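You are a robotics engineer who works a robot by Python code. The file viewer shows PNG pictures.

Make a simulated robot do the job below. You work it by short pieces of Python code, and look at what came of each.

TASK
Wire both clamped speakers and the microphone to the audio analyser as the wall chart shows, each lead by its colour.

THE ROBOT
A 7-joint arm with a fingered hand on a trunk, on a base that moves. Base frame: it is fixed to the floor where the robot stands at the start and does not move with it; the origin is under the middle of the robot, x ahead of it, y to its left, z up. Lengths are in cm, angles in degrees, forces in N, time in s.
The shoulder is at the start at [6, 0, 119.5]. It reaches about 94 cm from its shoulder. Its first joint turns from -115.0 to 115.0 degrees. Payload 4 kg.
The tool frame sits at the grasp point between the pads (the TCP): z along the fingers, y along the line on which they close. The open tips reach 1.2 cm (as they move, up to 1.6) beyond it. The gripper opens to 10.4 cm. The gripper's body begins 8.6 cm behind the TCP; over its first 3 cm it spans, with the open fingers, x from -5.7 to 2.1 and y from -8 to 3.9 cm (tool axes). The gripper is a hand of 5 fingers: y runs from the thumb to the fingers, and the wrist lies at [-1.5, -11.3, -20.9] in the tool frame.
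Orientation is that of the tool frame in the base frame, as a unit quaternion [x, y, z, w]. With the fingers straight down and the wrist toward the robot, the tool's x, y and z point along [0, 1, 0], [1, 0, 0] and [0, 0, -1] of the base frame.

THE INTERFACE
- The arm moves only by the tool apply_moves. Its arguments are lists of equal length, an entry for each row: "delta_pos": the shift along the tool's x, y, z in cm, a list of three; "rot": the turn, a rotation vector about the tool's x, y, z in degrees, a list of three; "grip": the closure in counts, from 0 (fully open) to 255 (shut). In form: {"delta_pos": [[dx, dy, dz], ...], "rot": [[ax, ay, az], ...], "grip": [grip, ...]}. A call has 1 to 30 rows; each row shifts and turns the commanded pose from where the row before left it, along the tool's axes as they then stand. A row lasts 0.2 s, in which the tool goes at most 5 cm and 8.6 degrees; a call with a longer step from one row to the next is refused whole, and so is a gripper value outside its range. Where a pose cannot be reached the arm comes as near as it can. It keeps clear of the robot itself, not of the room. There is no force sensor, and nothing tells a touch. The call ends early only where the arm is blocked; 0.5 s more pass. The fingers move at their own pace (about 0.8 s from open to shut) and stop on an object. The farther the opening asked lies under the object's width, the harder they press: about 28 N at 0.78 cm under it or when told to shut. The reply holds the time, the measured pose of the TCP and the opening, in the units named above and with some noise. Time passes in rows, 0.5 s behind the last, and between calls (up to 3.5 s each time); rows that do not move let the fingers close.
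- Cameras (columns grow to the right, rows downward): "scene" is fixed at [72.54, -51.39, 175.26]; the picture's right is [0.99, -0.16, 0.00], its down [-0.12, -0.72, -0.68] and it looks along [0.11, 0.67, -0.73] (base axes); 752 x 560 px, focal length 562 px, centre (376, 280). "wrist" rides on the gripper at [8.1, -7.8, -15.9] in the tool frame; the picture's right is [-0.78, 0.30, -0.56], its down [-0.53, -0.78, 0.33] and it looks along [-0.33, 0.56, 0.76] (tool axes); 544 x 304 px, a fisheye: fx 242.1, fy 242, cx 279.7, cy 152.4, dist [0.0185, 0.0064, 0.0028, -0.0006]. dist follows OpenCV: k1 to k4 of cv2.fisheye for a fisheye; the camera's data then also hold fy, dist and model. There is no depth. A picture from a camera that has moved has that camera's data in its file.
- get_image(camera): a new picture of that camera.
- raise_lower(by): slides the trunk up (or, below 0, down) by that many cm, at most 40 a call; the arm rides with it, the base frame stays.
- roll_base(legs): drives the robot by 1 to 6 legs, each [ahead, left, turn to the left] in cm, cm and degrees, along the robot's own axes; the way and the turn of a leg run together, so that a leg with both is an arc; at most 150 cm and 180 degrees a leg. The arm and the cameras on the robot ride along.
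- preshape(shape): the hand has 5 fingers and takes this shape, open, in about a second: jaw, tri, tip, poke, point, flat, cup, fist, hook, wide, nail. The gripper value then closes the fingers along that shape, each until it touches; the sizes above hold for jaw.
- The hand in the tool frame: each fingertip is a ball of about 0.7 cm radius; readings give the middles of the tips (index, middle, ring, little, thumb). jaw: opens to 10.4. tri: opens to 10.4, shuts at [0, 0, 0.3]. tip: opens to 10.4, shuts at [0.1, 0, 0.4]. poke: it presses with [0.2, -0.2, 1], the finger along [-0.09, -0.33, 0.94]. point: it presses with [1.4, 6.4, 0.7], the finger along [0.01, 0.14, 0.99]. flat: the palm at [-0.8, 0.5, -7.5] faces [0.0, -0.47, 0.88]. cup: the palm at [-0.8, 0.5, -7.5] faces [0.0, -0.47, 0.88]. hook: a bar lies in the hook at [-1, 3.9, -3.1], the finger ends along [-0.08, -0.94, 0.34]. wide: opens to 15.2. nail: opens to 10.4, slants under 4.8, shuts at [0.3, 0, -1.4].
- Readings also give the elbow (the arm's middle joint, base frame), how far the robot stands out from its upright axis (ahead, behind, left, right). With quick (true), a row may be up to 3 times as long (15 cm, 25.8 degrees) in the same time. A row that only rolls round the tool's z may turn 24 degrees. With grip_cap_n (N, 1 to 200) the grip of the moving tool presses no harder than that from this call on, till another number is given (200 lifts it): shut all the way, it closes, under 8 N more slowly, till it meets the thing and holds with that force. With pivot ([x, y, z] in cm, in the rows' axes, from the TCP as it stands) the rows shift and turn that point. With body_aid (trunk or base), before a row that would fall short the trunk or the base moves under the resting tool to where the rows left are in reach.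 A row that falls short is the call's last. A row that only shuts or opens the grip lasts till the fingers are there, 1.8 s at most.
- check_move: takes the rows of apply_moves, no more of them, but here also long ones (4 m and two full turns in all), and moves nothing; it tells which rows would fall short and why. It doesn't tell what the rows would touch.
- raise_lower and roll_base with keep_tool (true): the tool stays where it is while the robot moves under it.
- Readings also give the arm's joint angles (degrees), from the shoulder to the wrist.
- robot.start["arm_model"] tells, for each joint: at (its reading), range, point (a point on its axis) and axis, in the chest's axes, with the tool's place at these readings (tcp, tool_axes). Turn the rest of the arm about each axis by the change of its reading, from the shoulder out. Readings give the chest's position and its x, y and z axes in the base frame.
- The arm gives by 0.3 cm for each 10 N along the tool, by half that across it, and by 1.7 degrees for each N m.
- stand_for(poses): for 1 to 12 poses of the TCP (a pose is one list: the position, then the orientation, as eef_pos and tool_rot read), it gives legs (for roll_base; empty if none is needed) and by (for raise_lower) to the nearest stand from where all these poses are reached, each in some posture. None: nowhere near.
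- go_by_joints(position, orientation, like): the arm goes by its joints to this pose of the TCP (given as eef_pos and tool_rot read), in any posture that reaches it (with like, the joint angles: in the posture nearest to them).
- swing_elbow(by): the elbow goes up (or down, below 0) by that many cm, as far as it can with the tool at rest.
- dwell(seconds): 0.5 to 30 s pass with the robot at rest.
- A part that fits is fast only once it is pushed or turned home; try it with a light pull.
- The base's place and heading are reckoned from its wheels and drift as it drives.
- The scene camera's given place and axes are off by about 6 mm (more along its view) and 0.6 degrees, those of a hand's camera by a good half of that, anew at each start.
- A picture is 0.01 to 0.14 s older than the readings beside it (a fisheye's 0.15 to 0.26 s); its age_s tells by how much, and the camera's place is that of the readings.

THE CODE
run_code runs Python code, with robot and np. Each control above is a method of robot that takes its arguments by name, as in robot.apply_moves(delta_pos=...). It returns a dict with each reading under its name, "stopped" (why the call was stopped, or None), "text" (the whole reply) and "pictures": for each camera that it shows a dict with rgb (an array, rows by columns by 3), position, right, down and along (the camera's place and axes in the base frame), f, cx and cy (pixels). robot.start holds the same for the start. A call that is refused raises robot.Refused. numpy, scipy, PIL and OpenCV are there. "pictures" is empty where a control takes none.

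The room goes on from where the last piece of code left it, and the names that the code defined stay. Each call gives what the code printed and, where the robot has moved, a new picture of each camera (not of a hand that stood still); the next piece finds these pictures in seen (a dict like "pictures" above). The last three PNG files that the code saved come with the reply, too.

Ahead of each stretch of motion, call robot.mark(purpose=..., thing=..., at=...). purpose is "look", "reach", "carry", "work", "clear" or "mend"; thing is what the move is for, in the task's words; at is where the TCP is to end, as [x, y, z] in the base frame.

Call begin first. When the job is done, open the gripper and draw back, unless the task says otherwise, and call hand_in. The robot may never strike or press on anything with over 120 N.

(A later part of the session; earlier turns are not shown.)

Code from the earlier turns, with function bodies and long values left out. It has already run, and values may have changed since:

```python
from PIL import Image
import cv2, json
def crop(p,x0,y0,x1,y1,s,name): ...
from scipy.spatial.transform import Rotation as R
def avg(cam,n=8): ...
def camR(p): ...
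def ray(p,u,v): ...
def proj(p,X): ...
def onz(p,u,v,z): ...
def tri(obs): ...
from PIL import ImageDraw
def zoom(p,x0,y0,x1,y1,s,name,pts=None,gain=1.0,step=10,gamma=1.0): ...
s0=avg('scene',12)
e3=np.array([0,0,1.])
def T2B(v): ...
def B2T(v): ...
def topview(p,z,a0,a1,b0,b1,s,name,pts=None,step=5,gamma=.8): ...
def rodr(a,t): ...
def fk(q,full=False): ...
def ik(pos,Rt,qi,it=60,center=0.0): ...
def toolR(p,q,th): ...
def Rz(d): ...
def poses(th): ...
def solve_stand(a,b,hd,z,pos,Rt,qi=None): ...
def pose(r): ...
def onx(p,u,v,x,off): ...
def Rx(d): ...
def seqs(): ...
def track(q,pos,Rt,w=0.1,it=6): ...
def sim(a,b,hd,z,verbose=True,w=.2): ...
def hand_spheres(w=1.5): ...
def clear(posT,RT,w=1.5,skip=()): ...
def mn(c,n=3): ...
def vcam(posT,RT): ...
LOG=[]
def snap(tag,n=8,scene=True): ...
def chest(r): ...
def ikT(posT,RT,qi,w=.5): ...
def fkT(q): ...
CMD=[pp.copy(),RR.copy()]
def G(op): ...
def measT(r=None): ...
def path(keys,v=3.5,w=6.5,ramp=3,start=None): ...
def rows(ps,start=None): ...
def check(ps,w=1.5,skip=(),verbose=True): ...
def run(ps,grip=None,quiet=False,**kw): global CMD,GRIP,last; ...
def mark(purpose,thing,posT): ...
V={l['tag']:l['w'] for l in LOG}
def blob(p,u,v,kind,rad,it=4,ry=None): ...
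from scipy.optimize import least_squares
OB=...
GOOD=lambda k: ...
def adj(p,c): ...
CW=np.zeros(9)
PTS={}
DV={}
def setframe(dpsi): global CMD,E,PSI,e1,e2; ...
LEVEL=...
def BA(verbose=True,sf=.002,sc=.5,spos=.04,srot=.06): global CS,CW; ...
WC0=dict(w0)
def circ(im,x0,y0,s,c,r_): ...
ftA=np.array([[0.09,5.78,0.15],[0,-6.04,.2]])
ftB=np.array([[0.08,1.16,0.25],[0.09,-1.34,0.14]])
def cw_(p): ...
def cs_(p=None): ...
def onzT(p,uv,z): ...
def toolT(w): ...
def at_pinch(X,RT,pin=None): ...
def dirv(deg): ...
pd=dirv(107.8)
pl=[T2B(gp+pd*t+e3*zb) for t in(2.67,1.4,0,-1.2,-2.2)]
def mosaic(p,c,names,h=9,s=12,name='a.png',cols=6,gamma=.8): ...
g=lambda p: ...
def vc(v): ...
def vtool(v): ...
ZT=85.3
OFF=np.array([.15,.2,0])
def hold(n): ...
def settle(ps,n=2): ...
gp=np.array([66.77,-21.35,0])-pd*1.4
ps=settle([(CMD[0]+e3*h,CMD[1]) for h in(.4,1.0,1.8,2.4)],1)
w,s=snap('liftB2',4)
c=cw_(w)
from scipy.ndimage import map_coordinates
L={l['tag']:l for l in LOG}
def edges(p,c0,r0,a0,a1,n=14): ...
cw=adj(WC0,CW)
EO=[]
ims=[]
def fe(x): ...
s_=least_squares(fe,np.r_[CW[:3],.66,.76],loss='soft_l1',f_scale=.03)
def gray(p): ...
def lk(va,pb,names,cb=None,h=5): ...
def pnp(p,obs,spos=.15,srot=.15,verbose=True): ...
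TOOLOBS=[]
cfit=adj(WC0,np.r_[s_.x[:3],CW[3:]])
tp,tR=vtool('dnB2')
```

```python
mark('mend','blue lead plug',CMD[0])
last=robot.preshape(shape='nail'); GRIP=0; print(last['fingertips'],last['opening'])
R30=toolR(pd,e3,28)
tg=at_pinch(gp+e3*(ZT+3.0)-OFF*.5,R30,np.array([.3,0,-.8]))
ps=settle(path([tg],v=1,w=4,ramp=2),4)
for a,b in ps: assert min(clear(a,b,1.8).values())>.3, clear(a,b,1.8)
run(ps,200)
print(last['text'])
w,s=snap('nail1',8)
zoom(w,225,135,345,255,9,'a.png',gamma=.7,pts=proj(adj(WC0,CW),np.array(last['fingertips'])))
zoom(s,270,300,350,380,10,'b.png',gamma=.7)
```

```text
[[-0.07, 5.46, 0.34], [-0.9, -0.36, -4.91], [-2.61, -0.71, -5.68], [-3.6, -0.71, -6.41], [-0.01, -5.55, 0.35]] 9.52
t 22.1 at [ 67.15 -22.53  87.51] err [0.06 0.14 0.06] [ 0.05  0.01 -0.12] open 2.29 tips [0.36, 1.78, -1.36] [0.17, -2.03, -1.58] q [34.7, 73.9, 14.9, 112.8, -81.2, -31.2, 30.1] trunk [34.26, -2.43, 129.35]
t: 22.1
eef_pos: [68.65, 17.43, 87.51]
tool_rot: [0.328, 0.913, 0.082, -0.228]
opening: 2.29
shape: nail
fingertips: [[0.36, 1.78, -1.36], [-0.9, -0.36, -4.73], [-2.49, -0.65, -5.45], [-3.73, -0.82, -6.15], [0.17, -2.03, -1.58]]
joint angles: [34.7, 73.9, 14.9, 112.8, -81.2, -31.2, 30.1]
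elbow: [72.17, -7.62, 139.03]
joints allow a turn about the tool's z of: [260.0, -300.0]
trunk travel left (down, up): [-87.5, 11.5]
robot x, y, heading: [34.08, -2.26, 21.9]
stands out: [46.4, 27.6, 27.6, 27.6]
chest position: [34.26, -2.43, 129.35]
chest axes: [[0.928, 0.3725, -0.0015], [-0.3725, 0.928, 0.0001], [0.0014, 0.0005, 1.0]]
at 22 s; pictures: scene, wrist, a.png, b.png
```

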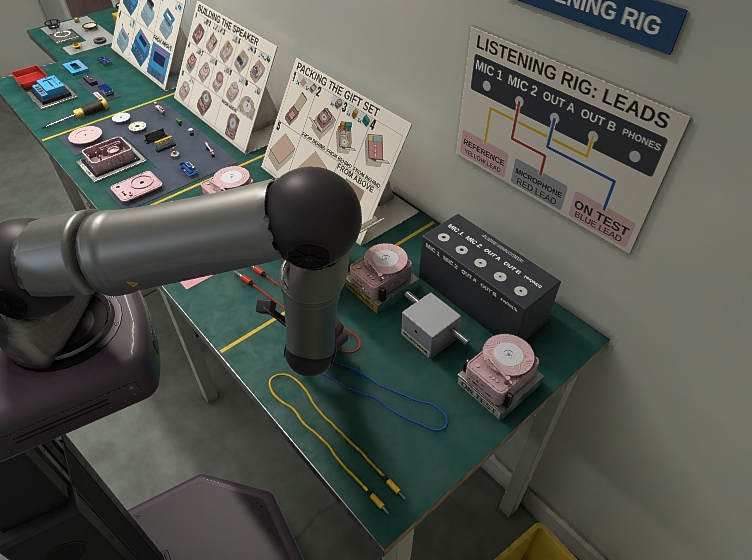

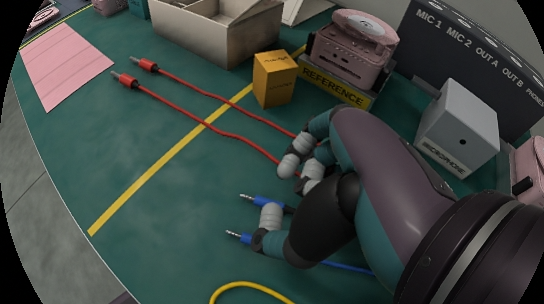

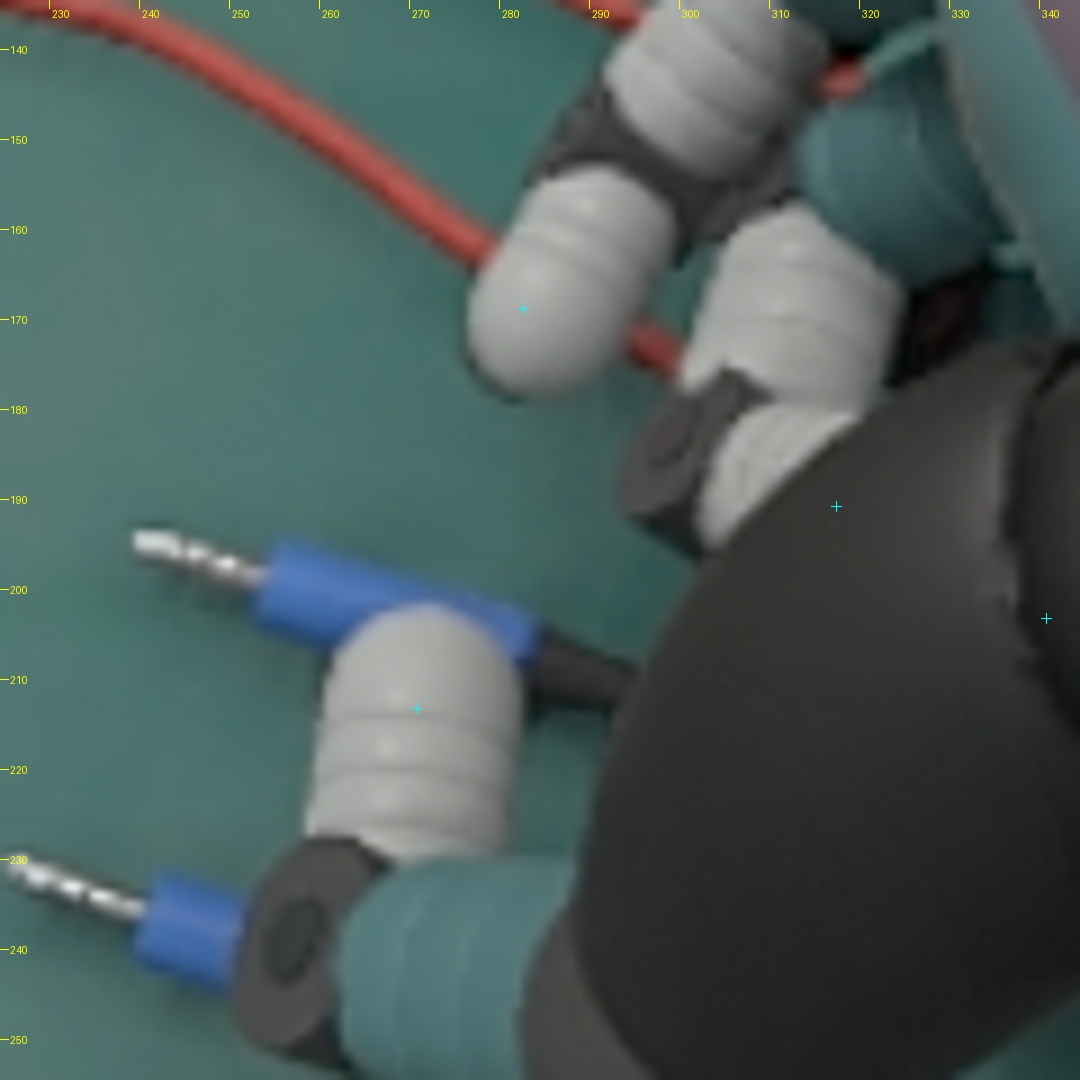

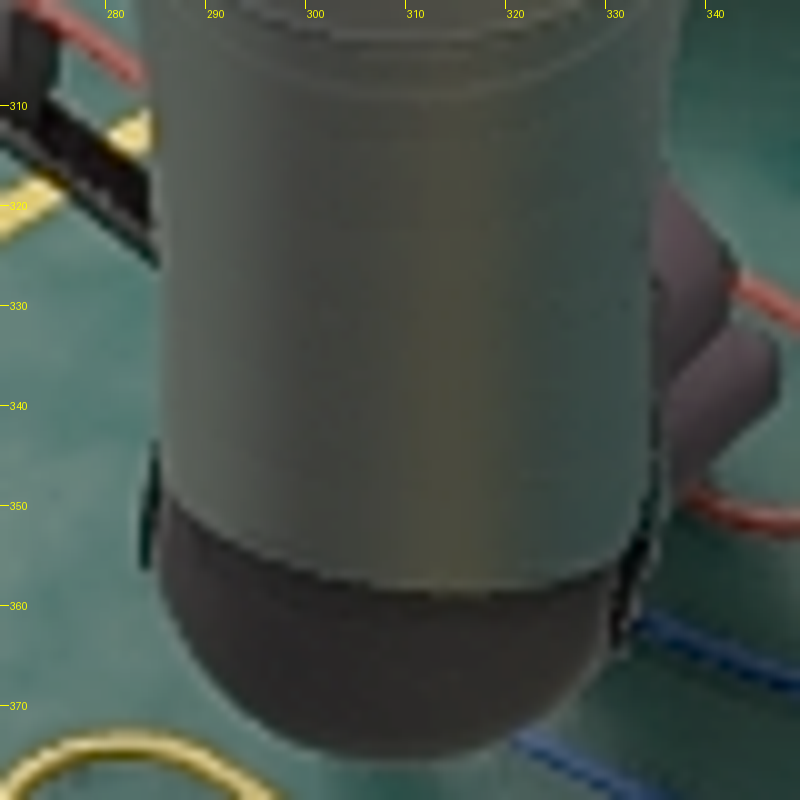

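```python
cw=adj(WC0,CW)
def onxT(uv,x):
    o_,d_=ray(cw,*uv); return o_+d_*(x-o_[0])/d_[0]
for nm,uv,tip in[('open',(247,254.5),(0,-6.04,.2)),('hov',(259,227.5),(-.02,-2.47,.26)),('dn',(260.3,220.5),(.11,-1.96,.25)),('gr',(263.5,207.5),(.14,-.94,.3)),('nail',(257.5,239),(.17,-2.03,-1.58))]:
    print(nm,[ (x,(onxT(uv,x)-tip).round(2).tolist(),round(float(np.linalg.norm((onxT(uv,x)-tip)[1:])),2)) for x in(.9,1.1,1.3)])
for x in(-.4,-.2,0): print('midDIP',onxT((299,184),x))
zoom(seen['wrist'],180,100,400,290,6,'a.png',gamma=.6)
```

```text
open [(0.9, [0.9, 0.61, -1.98], 2.07), (1.1, [1.1, 0.54, -2.4], 2.46), (1.3, [1.3, 0.47, -2.82], 2.86)]
hov [(0.9, [0.92, -1.05, -2.33], 2.55), (1.1, [1.12, -1.17, -2.74], 2.98), (1.3, [1.32, -1.3, -3.16], 3.41)]
dn [(0.9, [0.79, -1.02, -2.14], 2.37), (1.1, [0.99, -1.16, -2.56], 2.81), (1.3, [1.19, -1.3, -2.98], 3.25)]
gr [(0.9, [0.76, -1.01, -1.95], 2.2), (1.1, [0.96, -1.18, -2.38], 2.66), (1.3, [1.16, -1.36, -2.81], 3.12)]
nail [(0.9, [0.73, -2.32, -0.85], 2.47), (1.1, [0.93, -2.42, -1.26], 2.73), (1.3, [1.13, -2.52, -1.66], 3.02)]
midDIP [-0.4   0.34 -3.09]
midDIP [-0.2   0.13 -3.41]
midDIP [ 0.   -0.07 -3.73]
at 22 s; pictures: a.png
```

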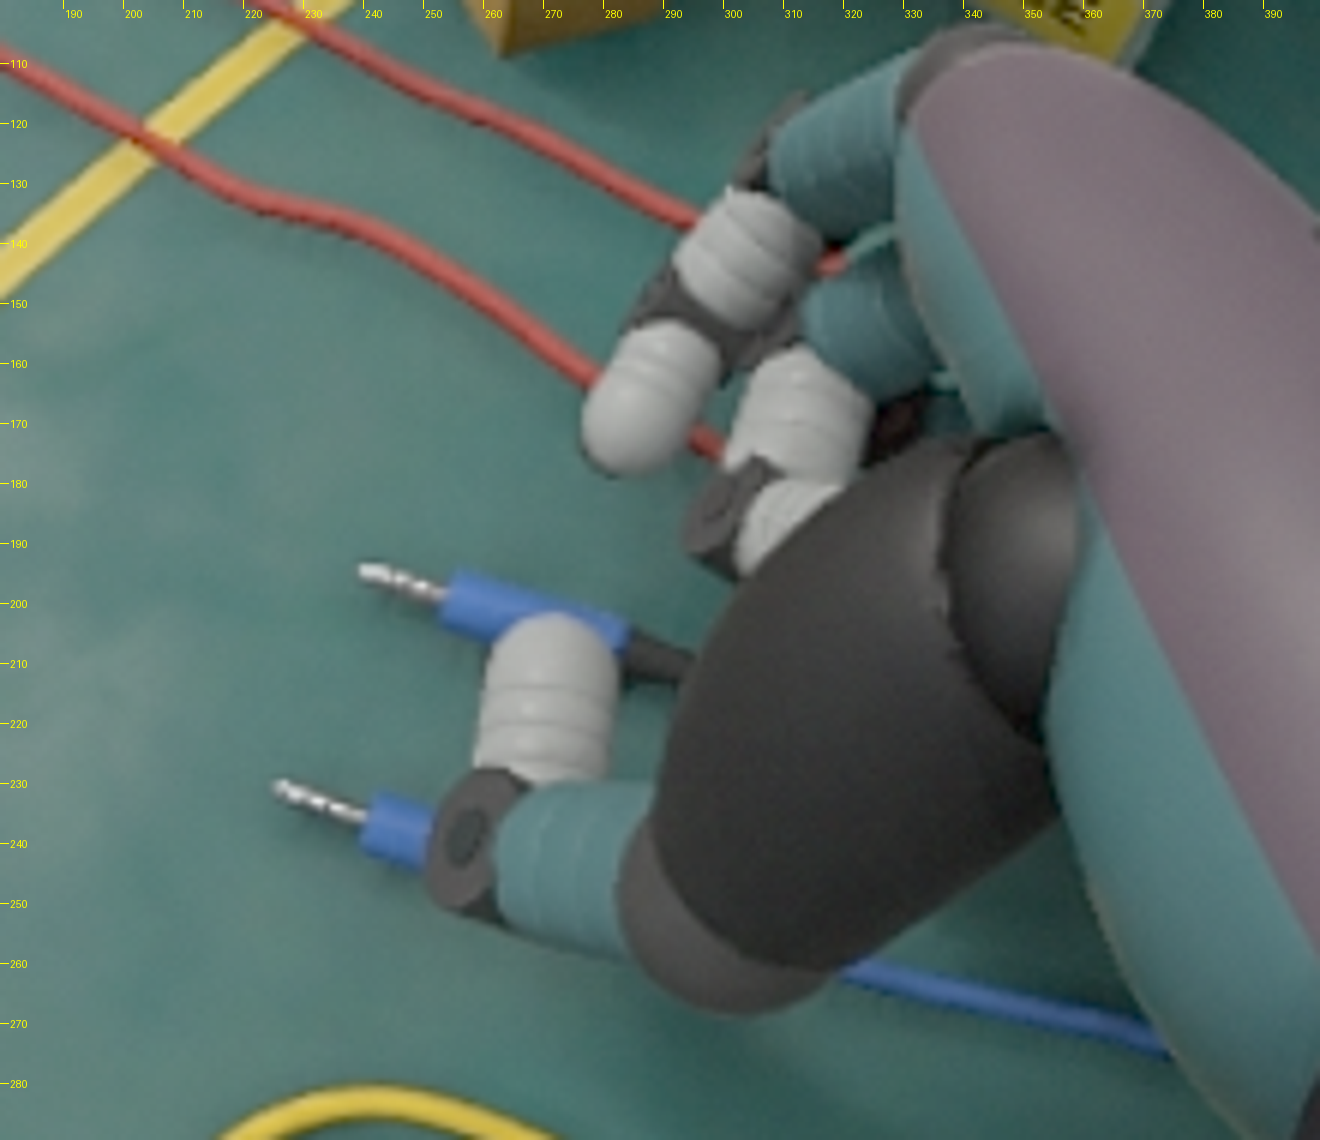

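```python
STATIC=lambda v:[k for k in OB[v] if k not in('B1','B2','R1','R2','Y1','Y2')]
def locate(tag,w,ref,names=None,add=False,verbose=True):
    V[tag]=w; ob=lk(ref,w,names or STATIC(ref)); DV[tag]=pnp(w,ob,verbose=verbose)
    if add: OB[tag]=ob
    tp,tR=vtool(tag)
    if verbose: print('tool-CMD',tp-CMD[0],np.degrees(R.from_matrix(tR@CMD[1].T).as_rotvec()))
    return vc(tag),tp,tR
c,tp,tR=locate('nail1',w,'hovB2')
X=np.array([onzT(c,q,85.75) for q in[(239.2,194.3),(253.6,199.2),(283.3,206.8)]]); print(X,np.linalg.norm(np.diff(X,axis=0),axis=1),np.degrees(np.arctan2(*(X[0]-X[2])[[1,0]])))
ft=np.array(last['fingertips'])[[0,4]]; mid=tp+tR@ft.mean(0); print(mid,tp+ft@tR.T)
gp=X[1]-pd*1.4; tgt=np.r_[gp[:2],ZT+.45]+tR[:,1]*.2
ps=settle(path([(CMD[0]+tgt-mid,CMD[1])],v=.8,ramp=2),2)
run(ps,208)
w,s=snap('dn2',4)
c,tp,tR=locate('dn2',w,'dnB2'); ft=np.array(last['fingertips'])[[0,4]]; print(tp+ft@tR.T)
zoom(w,225,135,345,255,9,'a.png',gamma=.7,pts=proj(adj(WC0,CW),ft))
```

```text
pnp 15 rms 0.16 [ 0.11 -0.15  0.09 -0.04 -0.09 -0.02] []
tool-CMD [0.12 0.05 0.02] [ 0.02  0.14 -0.01]
[[ 66.19 -20.26  85.75]
 [ 66.62 -21.51  85.75]
 [ 67.63 -23.93  85.75]] [1.32 2.63] 111.43607140045782
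[ 67.23 -23.1   88.89] [[ 69.01 -22.39  88.84]
 [ 65.46 -23.81  88.95]]
t 24.1 at [ 67.14 -22.51  84.75] err [ 0.05 -0.15  0.44] [-0.2   0.51  0.02] open 1.91 tips [0.32, 1.71, -1.35] [0.39, -1.8, -1.45] q [33.5, 78.3, 14.3, 109.3, -79.9, -31.2, 28.4] trunk [34.23, -2.46, 129.36]
pnp 14 rms 0.3 [ 0.1  -0.   -0.07 -0.01 -0.17  0.02] [('mTRb', [-0.9, -0.3])]
tool-CMD [ 0.2  -0.04  0.45] [-0.2   0.53  0.04]
[[ 69.04 -22.2   86.08]
 [ 65.69 -23.27  86.24]]
at 24 s; pictures: scene, wrist, a.png
```

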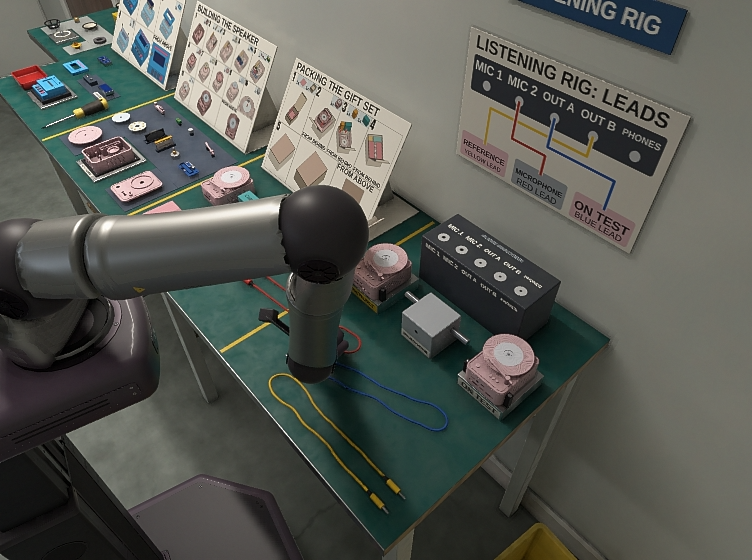

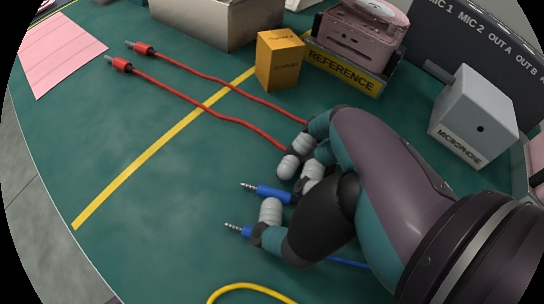

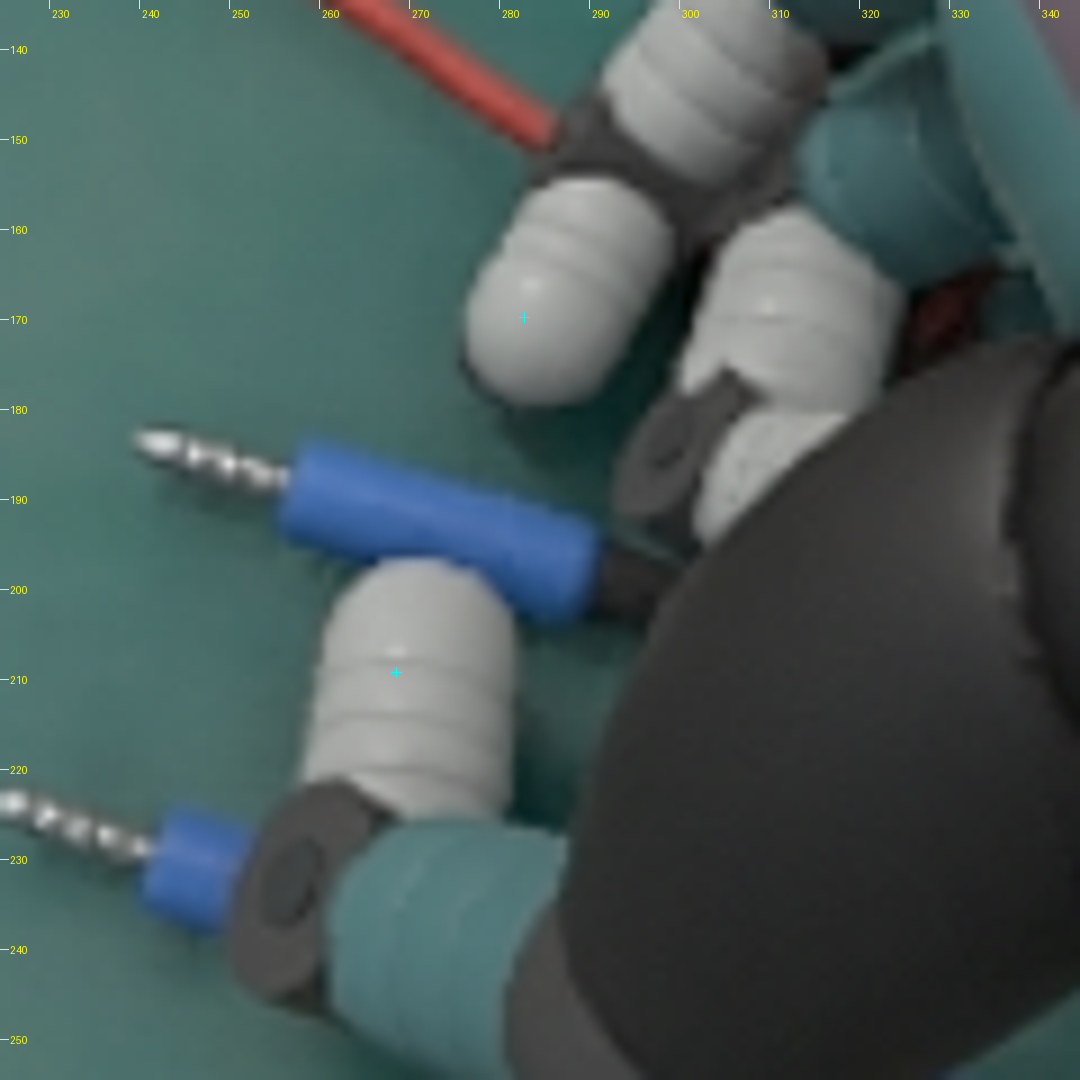

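```python
run(hold(2),255,grip_cap_n=5)
w,s=snap('gr2',4)
c,tp,tR=locate('gr2',w,'dnB2'); ft=np.array(last['fingertips'])[[0,4]]; print(tp+ft@tR.T)
zoom(w,225,135,345,255,9,'a.png',gamma=.7,pts=proj(adj(WC0,CW),ft))
```

```text
t 25.8 at [ 67.07 -22.41  84.6 ] err [-0.02 -0.05  0.29] [-0.14  0.39  0.13] open 0.31 tips [0.43, 0.73, -1.34] [0.48, -1.22, -1.55] q [33.6, 78.7, 14.3, 109.2, -79.7, -31.4, 28.0] trunk [34.23, -2.46, 129.36]
pnp 14 rms 0.28 [ 0.13 -0.07  0.04  0.01 -0.1  -0.11] [('mTRb', [-0.8, -0.4])]
tool-CMD [ 0.15 -0.02  0.31] [-0.14  0.44  0.03]
[[ 68.02 -22.39  86.  ]
 [ 66.18 -23.04  86.22]]
at 26 s; pictures: scene, wrist, a.png
```

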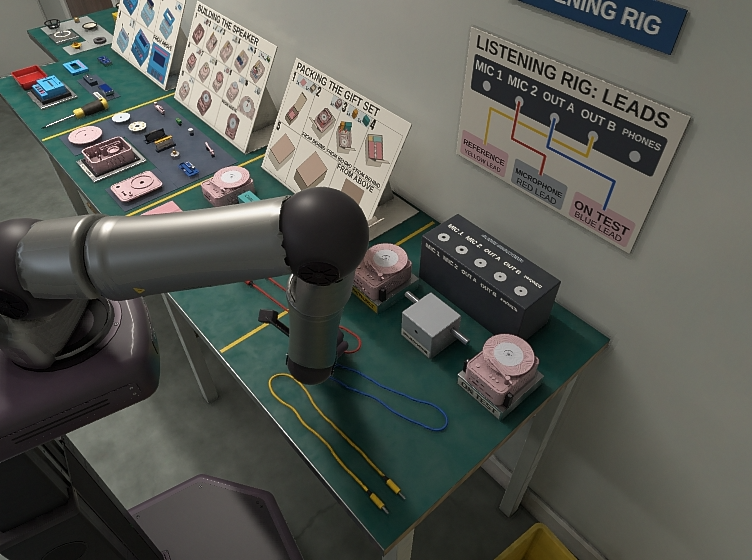

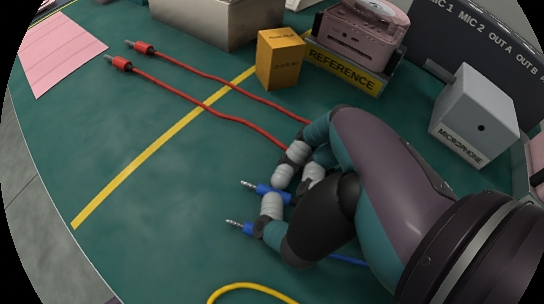

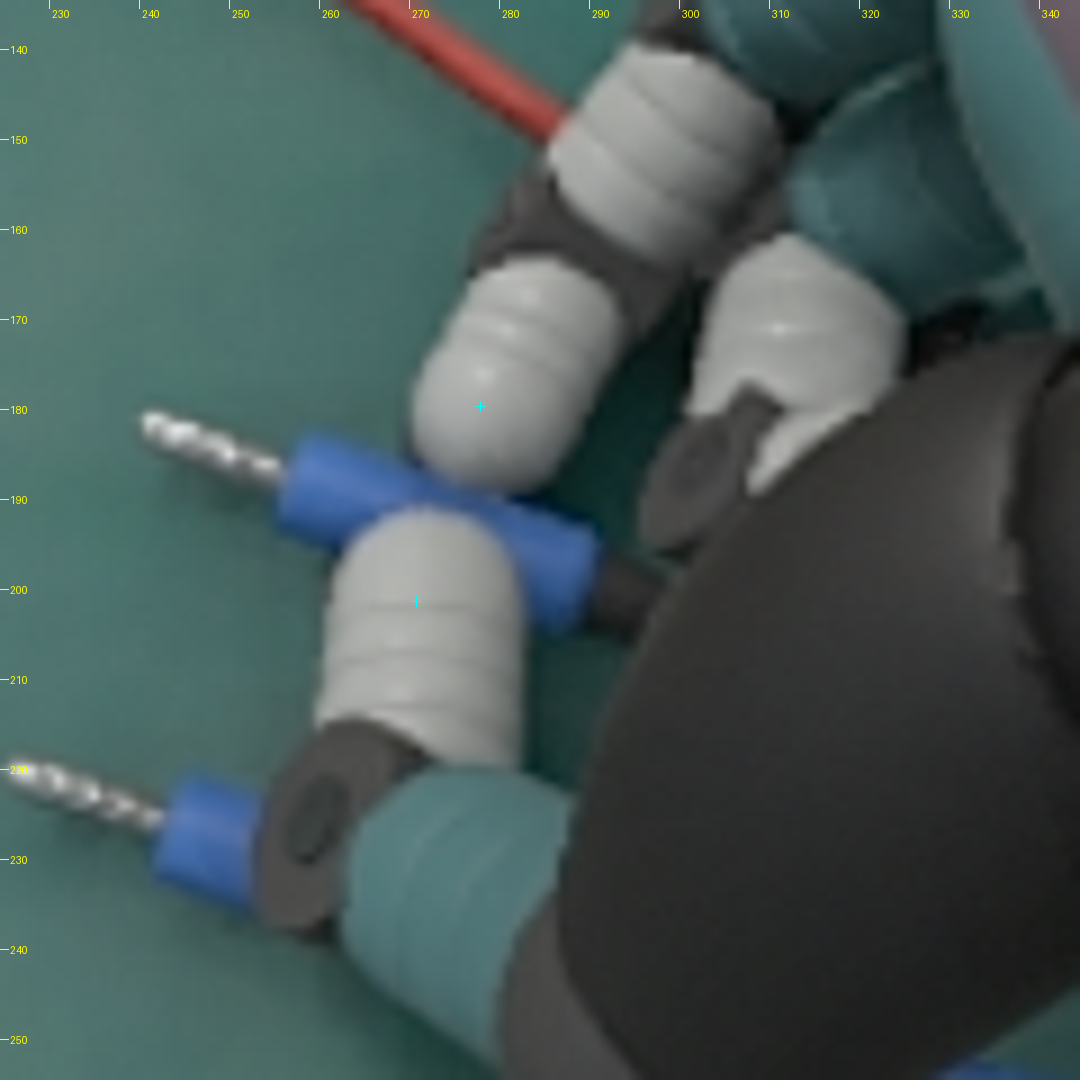

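```python
mark('carry','blue lead plug',CMD[0]+e3*2.8)
ps=settle([(CMD[0]+e3*h,CMD[1]) for h in(.5,1.2,2.0,2.8)],1)
run(ps)
w,s=snap('lift2',4)
ft=np.array(last['fingertips'])[[0,4]]
zoom(w,225,135,345,255,9,'a.png',gamma=.7,pts=proj(adj(WC0,CW),ft))
```

```text
t 27.2 at [ 67.07 -22.39  87.13] err [-0.02 -0.03  0.02] [-0.13  0.01 -0.07] open 0.24 tips [0.43, 0.73, -1.34] [0.31, -1.26, -1.55] q [34.9, 75.2, 15.3, 112.3, -80.3, -30.9, 28.5] trunk [34.1, -2.39, 129.65]
at 27 s; pictures: scene, wrist, a.png
```

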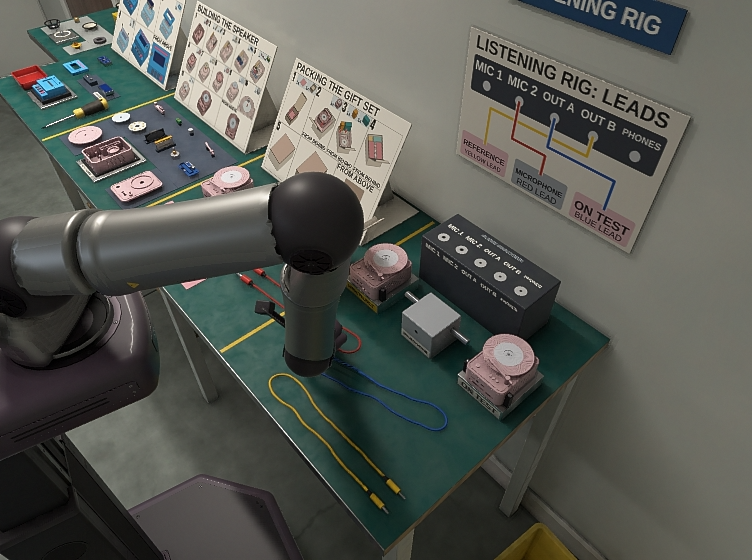

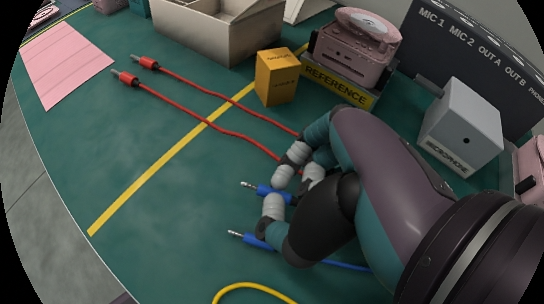

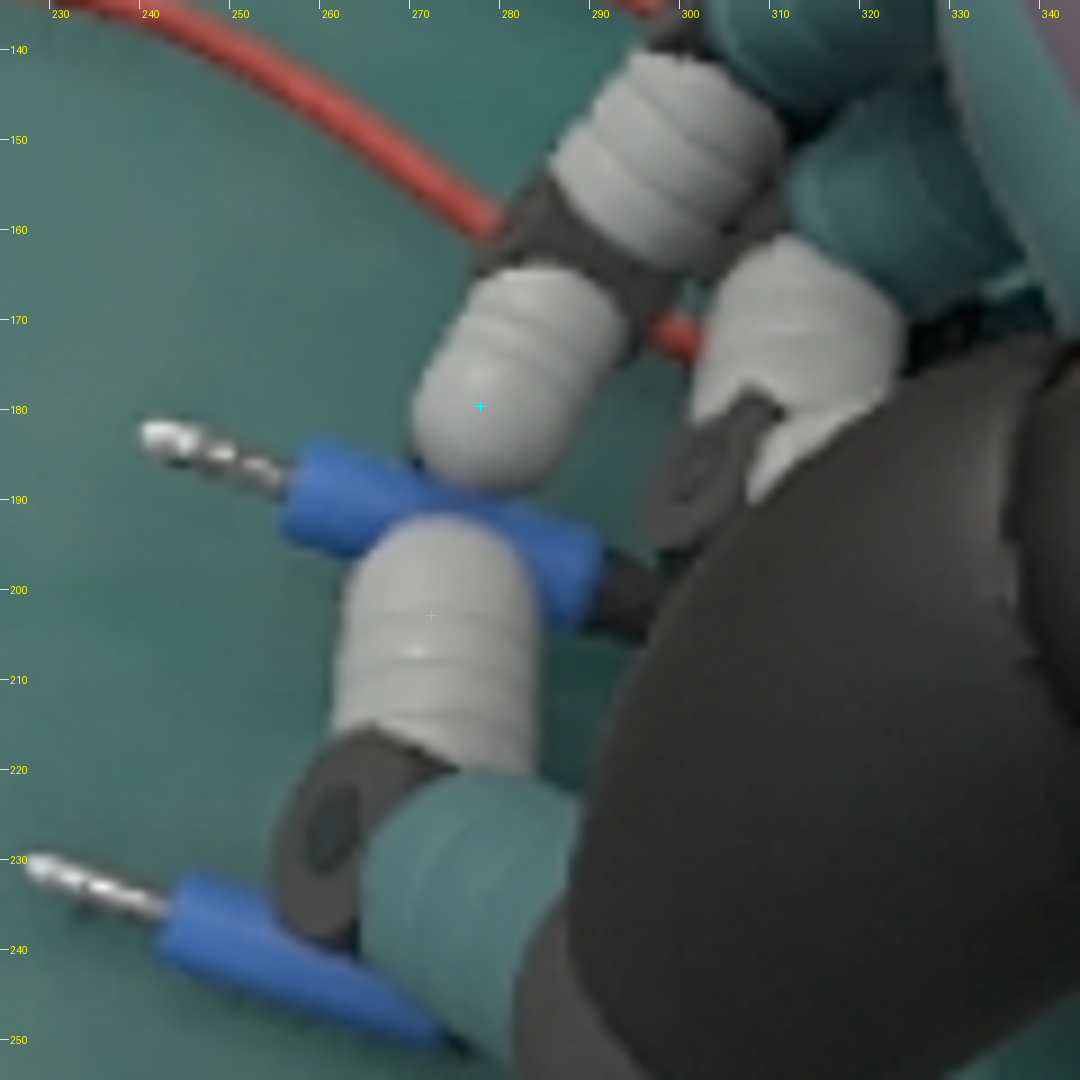

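```python
def hand_spheres(w=1.0):
    Ls=[]
    def seg(a,b,ra,rb,n=4):
        for t in np.linspace(0,1,n): Ls.append((*(np.array(a)*(1-t)+np.array(b)*t),ra*(1-t)+rb*t))
    seg((.3,-w-.2,-1.5),(.3,-w-2.5,-2.6),.75,.95);seg((.3,-w-2.5,-2.6),(.3,-w/2-4,-5.3),.95,1.3);seg((.3,-w/2-4,-5.3),(.2,-3.5,-9),1.3,2.1)
    seg((.4,w-.2,-1.35),(.5,w+1.2,-2.1),.7,.8);seg((.5,w+1.2,-2.1),(.7,w/2+3.3,-3.4),.8,.9);seg((.7,w/2+3.3,-3.4),(1,3.1,-8),.9,1.0)
    for tp,dip,pip,mcp in[((-.9,-.39,-4.7),(-.9,.5,-2.9),(-1,3.2,-3),(-1,3.4,-7.9)),((-2.52,-.64,-5.45),(-2.7,.4,-3.7),(-2.8,2.7,-3.4),(-2.9,3,-7.9)),((-3.7,-.8,-6.15),(-4,.1,-4.7),(-4.3,1.8,-4.4),(-4.6,2,-8.1))]:
        seg(tp,dip,.7,.8,3);seg(dip,pip,.8,.9,3);seg(pip,mcp,.9,1.)
    for x in(.4,-1.6,-3.7): seg((x,1.8,-9),(x*.8-.3,-4.5,-13),2,2.2,5)
    seg((-1.5,-7.3,-15.6),(-1.5,-11.3,-20.9),4.6,5.2)
    seg((8.4,-8.3,-16.6),(4,-9,-18),2.5,1.5)
    return np.array(Ls)
COL={'blue':lambda a:(a[...,2]-a[...,1])/(a.sum(-1)+30),'red':lambda a:(a[...,0]-a[...,1])/(a.sum(-1)+30),'yellow':lambda a:(a[...,0]-a[...,2])/(a.sum(-1)+30)}
def strip(p,a,b,name='a.png',s=20,h=12,ext=8,gamma=.8):
    a=np.array(a,float);b=np.array(b,float);d=(b-a)/np.linalg.norm(b-a);n=np.array([-d[1],d[0]]);Ln=np.linalg.norm(b-a)
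    tt,nn=np.meshgrid(np.arange(-ext,Ln+ext,1/s),np.arange(-h,h,1/s))
    im=cv2.remap(p['rgb'],(a[0]+tt*d[0]+nn*n[0]).astype(np.float32),(a[1]+tt*d[1]+nn*n[1]).astype(np.float32),cv2.INTER_CUBIC)
    im=Image.fromarray((255*(im/255.)**gamma).astype(np.uint8)); D=ImageDraw.Draw(im)
    for t in range(-ext,int(Ln+ext)):
        X=(t+ext)*s; D.line([X,h*s-2,X,h*s+2],fill='cyan'); 
        if t%5==0: D.line([X,0,X,12],fill='yellow'); D.text((X+2,12),str(t),fill='yellow')
    for t in range(-h,h):
        Y=(t+h)*s; D.line([0,Y,8,Y],fill='yellow')
        if t%2==0:D.text((10,Y-5),str(t),fill='yellow')
    if name: im.save(name)
    return im,(lambda t,m=0:a+t*d+m*n)
i1,f1=strip(V['gr2'],(240,181),(290,199.5),None); i2,f2=strip(w,(240,181),(290,199.5),None)
Image.fromarray(np.vstack([i1,i2])).save('a.png')
```

```text
at 27 s; pictures: a.png
```

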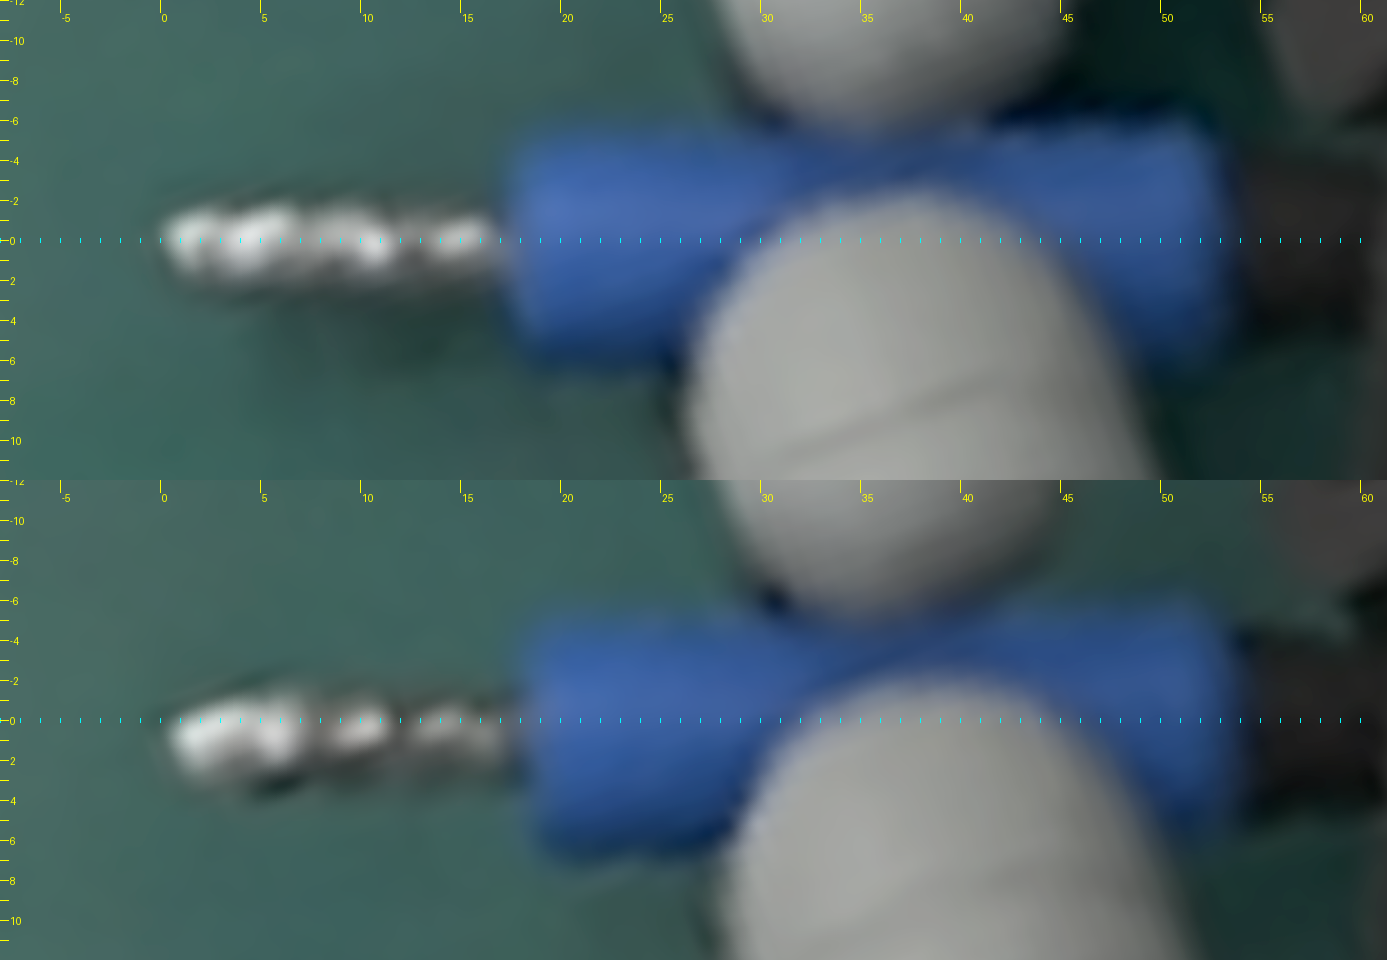

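```python
c=vc('gr2'); tp,tR=vtool('gr2')
X=np.array([onzT(c,f1(*q),85.75) for q in[(.2,.3),(17.6,.35),(53.2,.15)]]); Xt=(X-tp)@tR; print(Xt,np.linalg.norm(np.diff(Xt,axis=0),axis=1))
cw=adj(WC0,CW); dist=np.linalg.norm(Xt-cw['position'],axis=1); print(dist)
Xt2=np.array([ray(cw,*f2(*q))[0]+ray(cw,*f2(*q))[1]*d_ for q,d_ in zip([(.6,1.1),(18.2,.8),(53.8,0)],dist)]); print(Xt2)
TIP=Xt2[0]; AXI=(Xt2[0]-Xt2[2])/np.linalg.norm(Xt2[0]-Xt2[2]); print(AXI)
def handR(p,q,axi=None):
    axi=AXI if axi is None else axi
    y=np.array([0,1.,0]); qq=np.cross(y,axi); qq/=np.linalg.norm(qq); A=np.array([axi,np.cross(axi,qq),qq]).T
    p=np.array(p,float);p/=np.linalg.norm(p);q=np.array(q,float);q-=p*(p@q);q/=np.linalg.norm(q); B=np.array([p,np.cross(p,q),q]).T
    return B@A.T
def tipat(X,RT): return (np.array(X,float)-RT@TIP,RT)
RI=handR((1,0,0),e3); print(RI,toolR((1,0,0),e3,28))
H=PTS['tst']
k1=tipat((70,-31,93.5),handR(dirv(75),e3)); k2=tipat((75,-45,93.5),handR(dirv(25),e3)); k3=tipat(H-[4,0,0],RI)
ps=settle(path([k1,k2,k3],v=2.5,w=6),2); check(ps)
print(mn(clear(*tipat(H+[1.3,0,0],RI))))
```

```text
[[ 2.65 -0.33  0.13]
 [ 1.48 -0.35 -0.49]
 [-0.87 -0.41 -1.74]] [1.32 2.66]
[18.43 18.24 18.14]
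[[ 2.61 -0.38  0.14]
 [ 1.43 -0.38 -0.49]
 [-0.91 -0.4  -1.76]]
[0.88 0.01 0.48]
[[ 0.88  0.01  0.48]
 [ 0.   -1.    0.  ]
 [ 0.48  0.   -0.88]] [[ 0.88  0.    0.47]
 [ 0.   -1.    0.  ]
 [ 0.47  0.   -0.88]]
23 rows [('table', 2.9), ('tst', 6.0), ('orange', 6.3), ('tstb', 6.4)] every row is in reach
fingertips at the last pose, as now bent (base frame): [[93.4, -3.1, 91.0], [90.3, -3.8, 94.1], [88.6, -4.7, 93.9], [87.5, -5.3, 93.8], [92.2, -1.6, 91.2]]
[('tst', 0.7), ('tstb', 2.6), ('tstd', 3.7)]
at 27 s; pictures: scene, wrist
```

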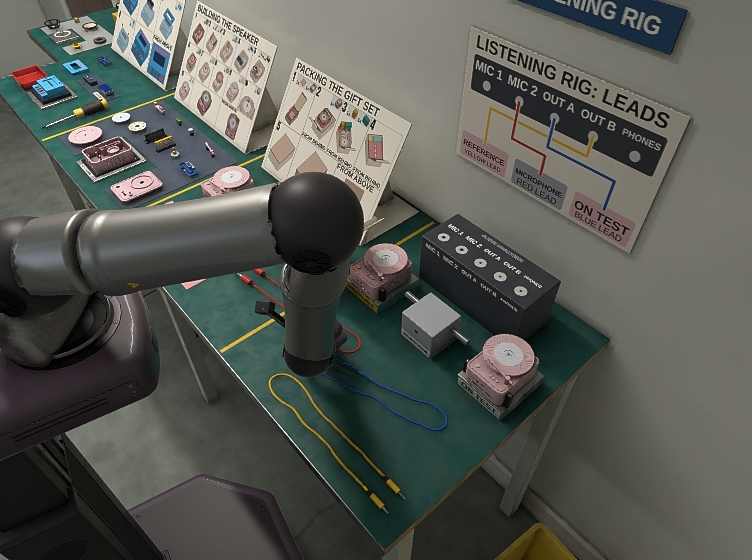

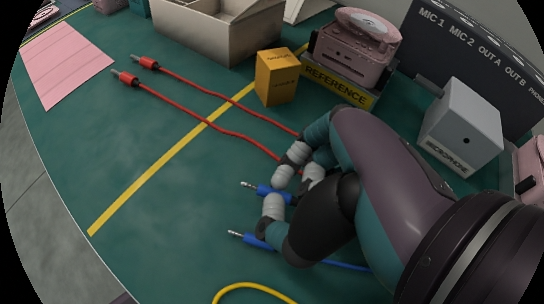

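```python
mark('carry','blue lead plug to ON TEST speaker',k3[0])
run(ps)
w,s=snap('preT1',10)
c=cw_(w); tp,tR=toolT(w)
zoom(w,150,120,330,260,7,'a.png',gamma=.7,pts=proj(c,[T2B(H),T2B(tp+tR@TIP)]))
zoom(s,410,340,520,440,10,'b.png',gamma=.7,pts=proj(cs_(),[T2B(H),T2B(tp+tR@TIP)]))
```

```text
t 31.9 at [ 77.2  -52.47  89.7 ] err [0.11 0.07 0.03] [0.13 0.18 0.15] open 0.21 tips [0.43, 0.73, -1.34] [0.31, -1.26, -1.55] q [27.1, 69.6, 7.7, 102.2, 32.4, -41.1, 27.0] trunk [34.14, -2.4, 129.65]
at 32 s; pictures: scene, wrist, a.png, b.png
```

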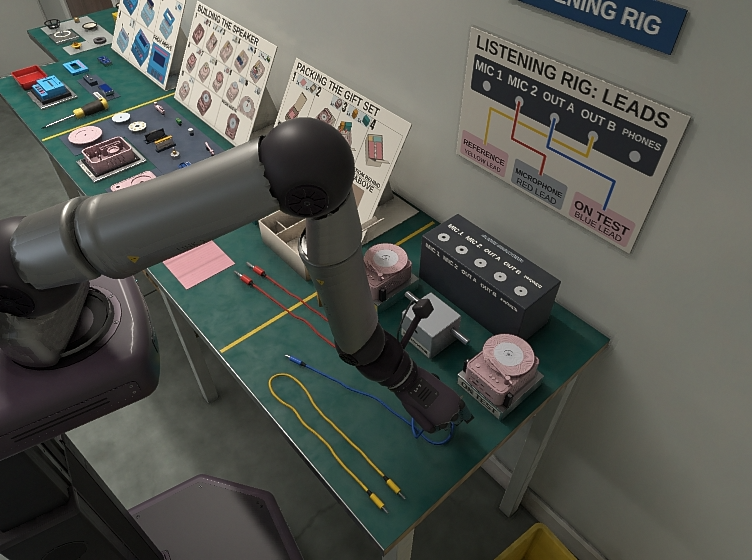

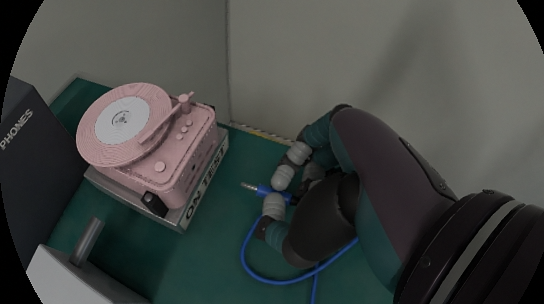

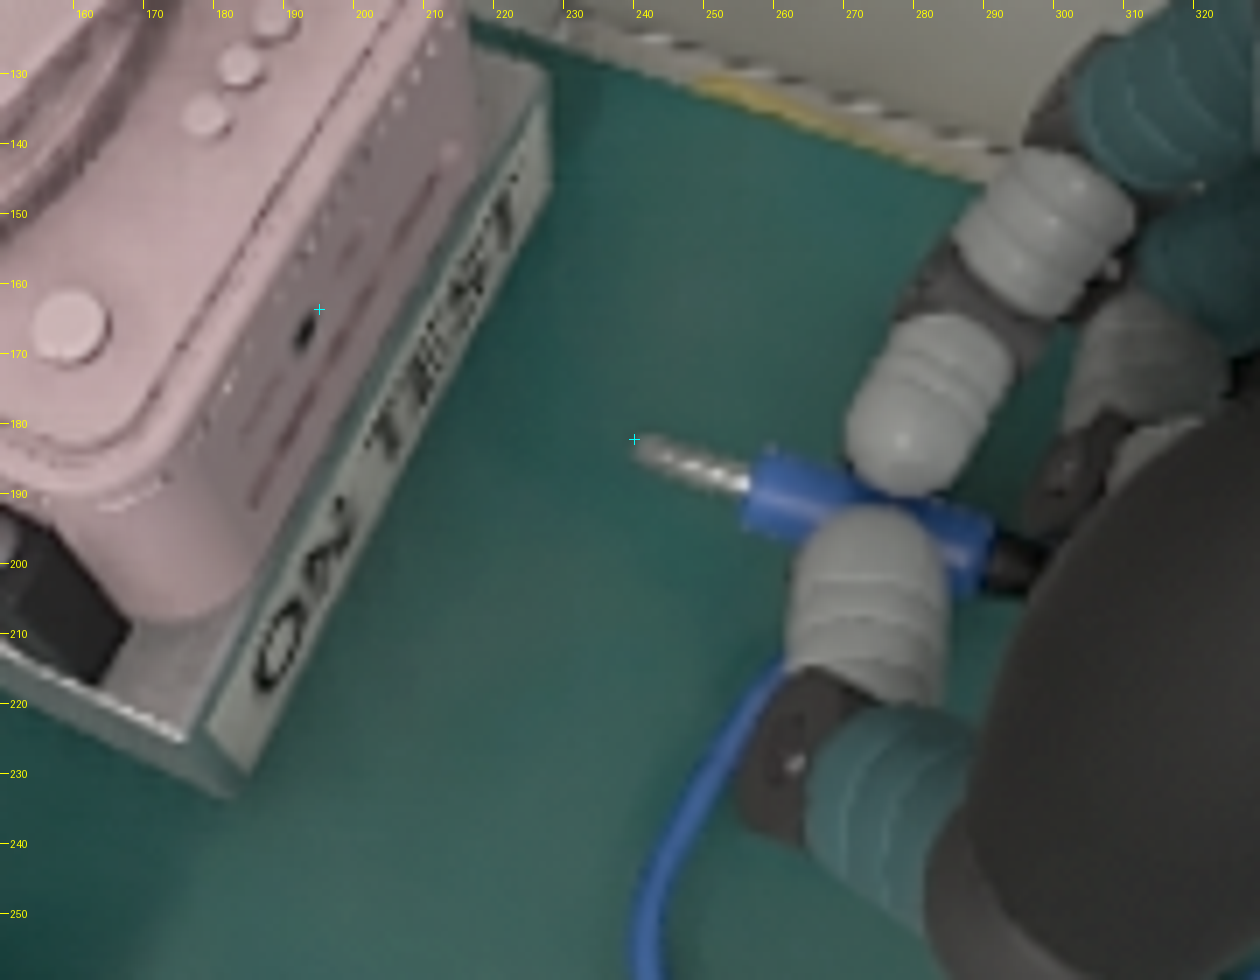

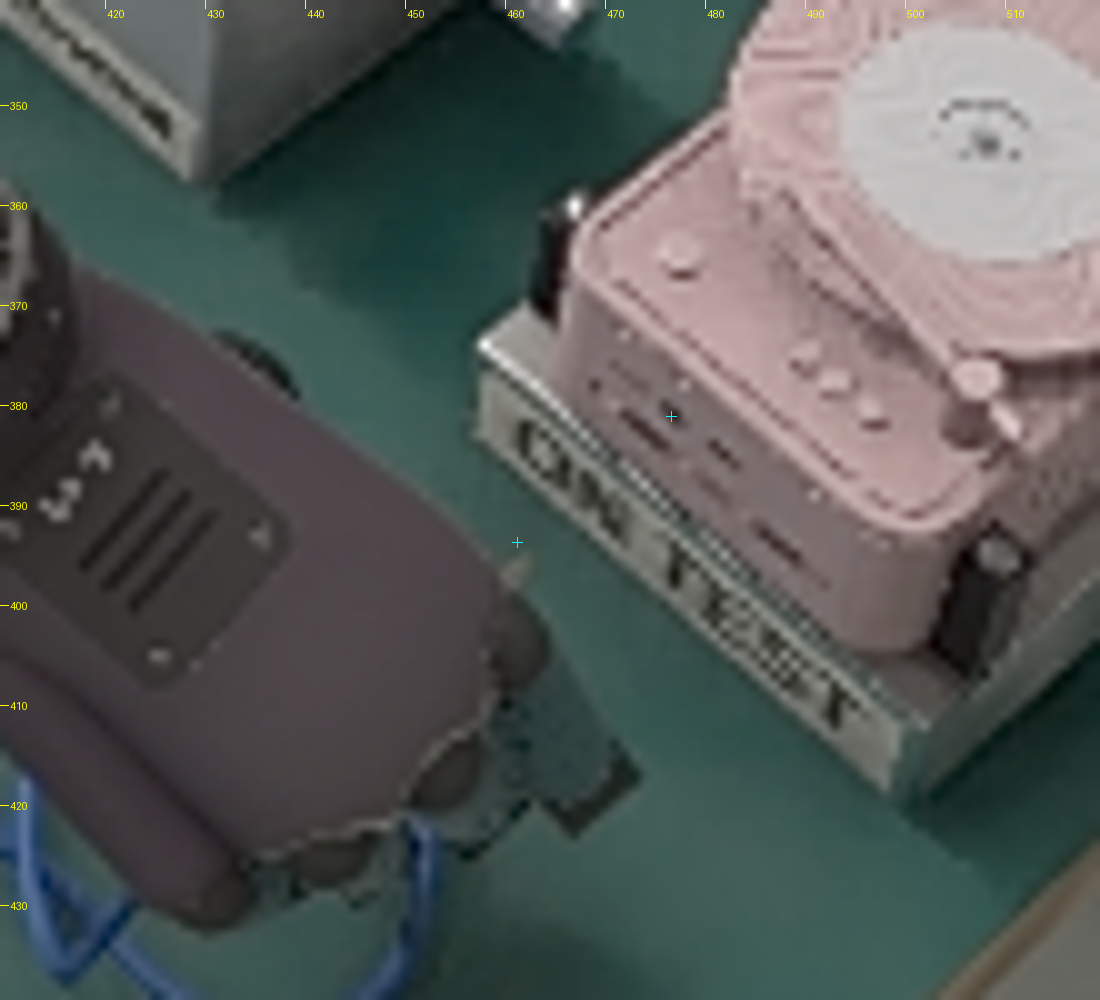

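```python
V['preT1']=w; SC={'preT1':s}
zoom(w,0,70,240,304,6,'a.png',gamma=.9)
a=zoom(V['wp2'],460,80,544,200,9,None,gamma=.9); b=zoom(V['wp1'],255,50,335,170,9,None,gamma=.9)
Image.fromarray(np.hstack([a,b])).save('b.png')
sall=dict(s0); sall['rgb']=np.mean([l['s']['rgb'] for l in LOG if l['tag'] in('start','stand','wp2','hovB2','dnB2','grB2','nail1','dn2','gr2','lift2')],0).astype(np.uint8)
zoom(sall,450,340,530,425,14,'c.png',gamma=.9)
```

```text
at 32 s; pictures: a.png, b.png, c.png
```

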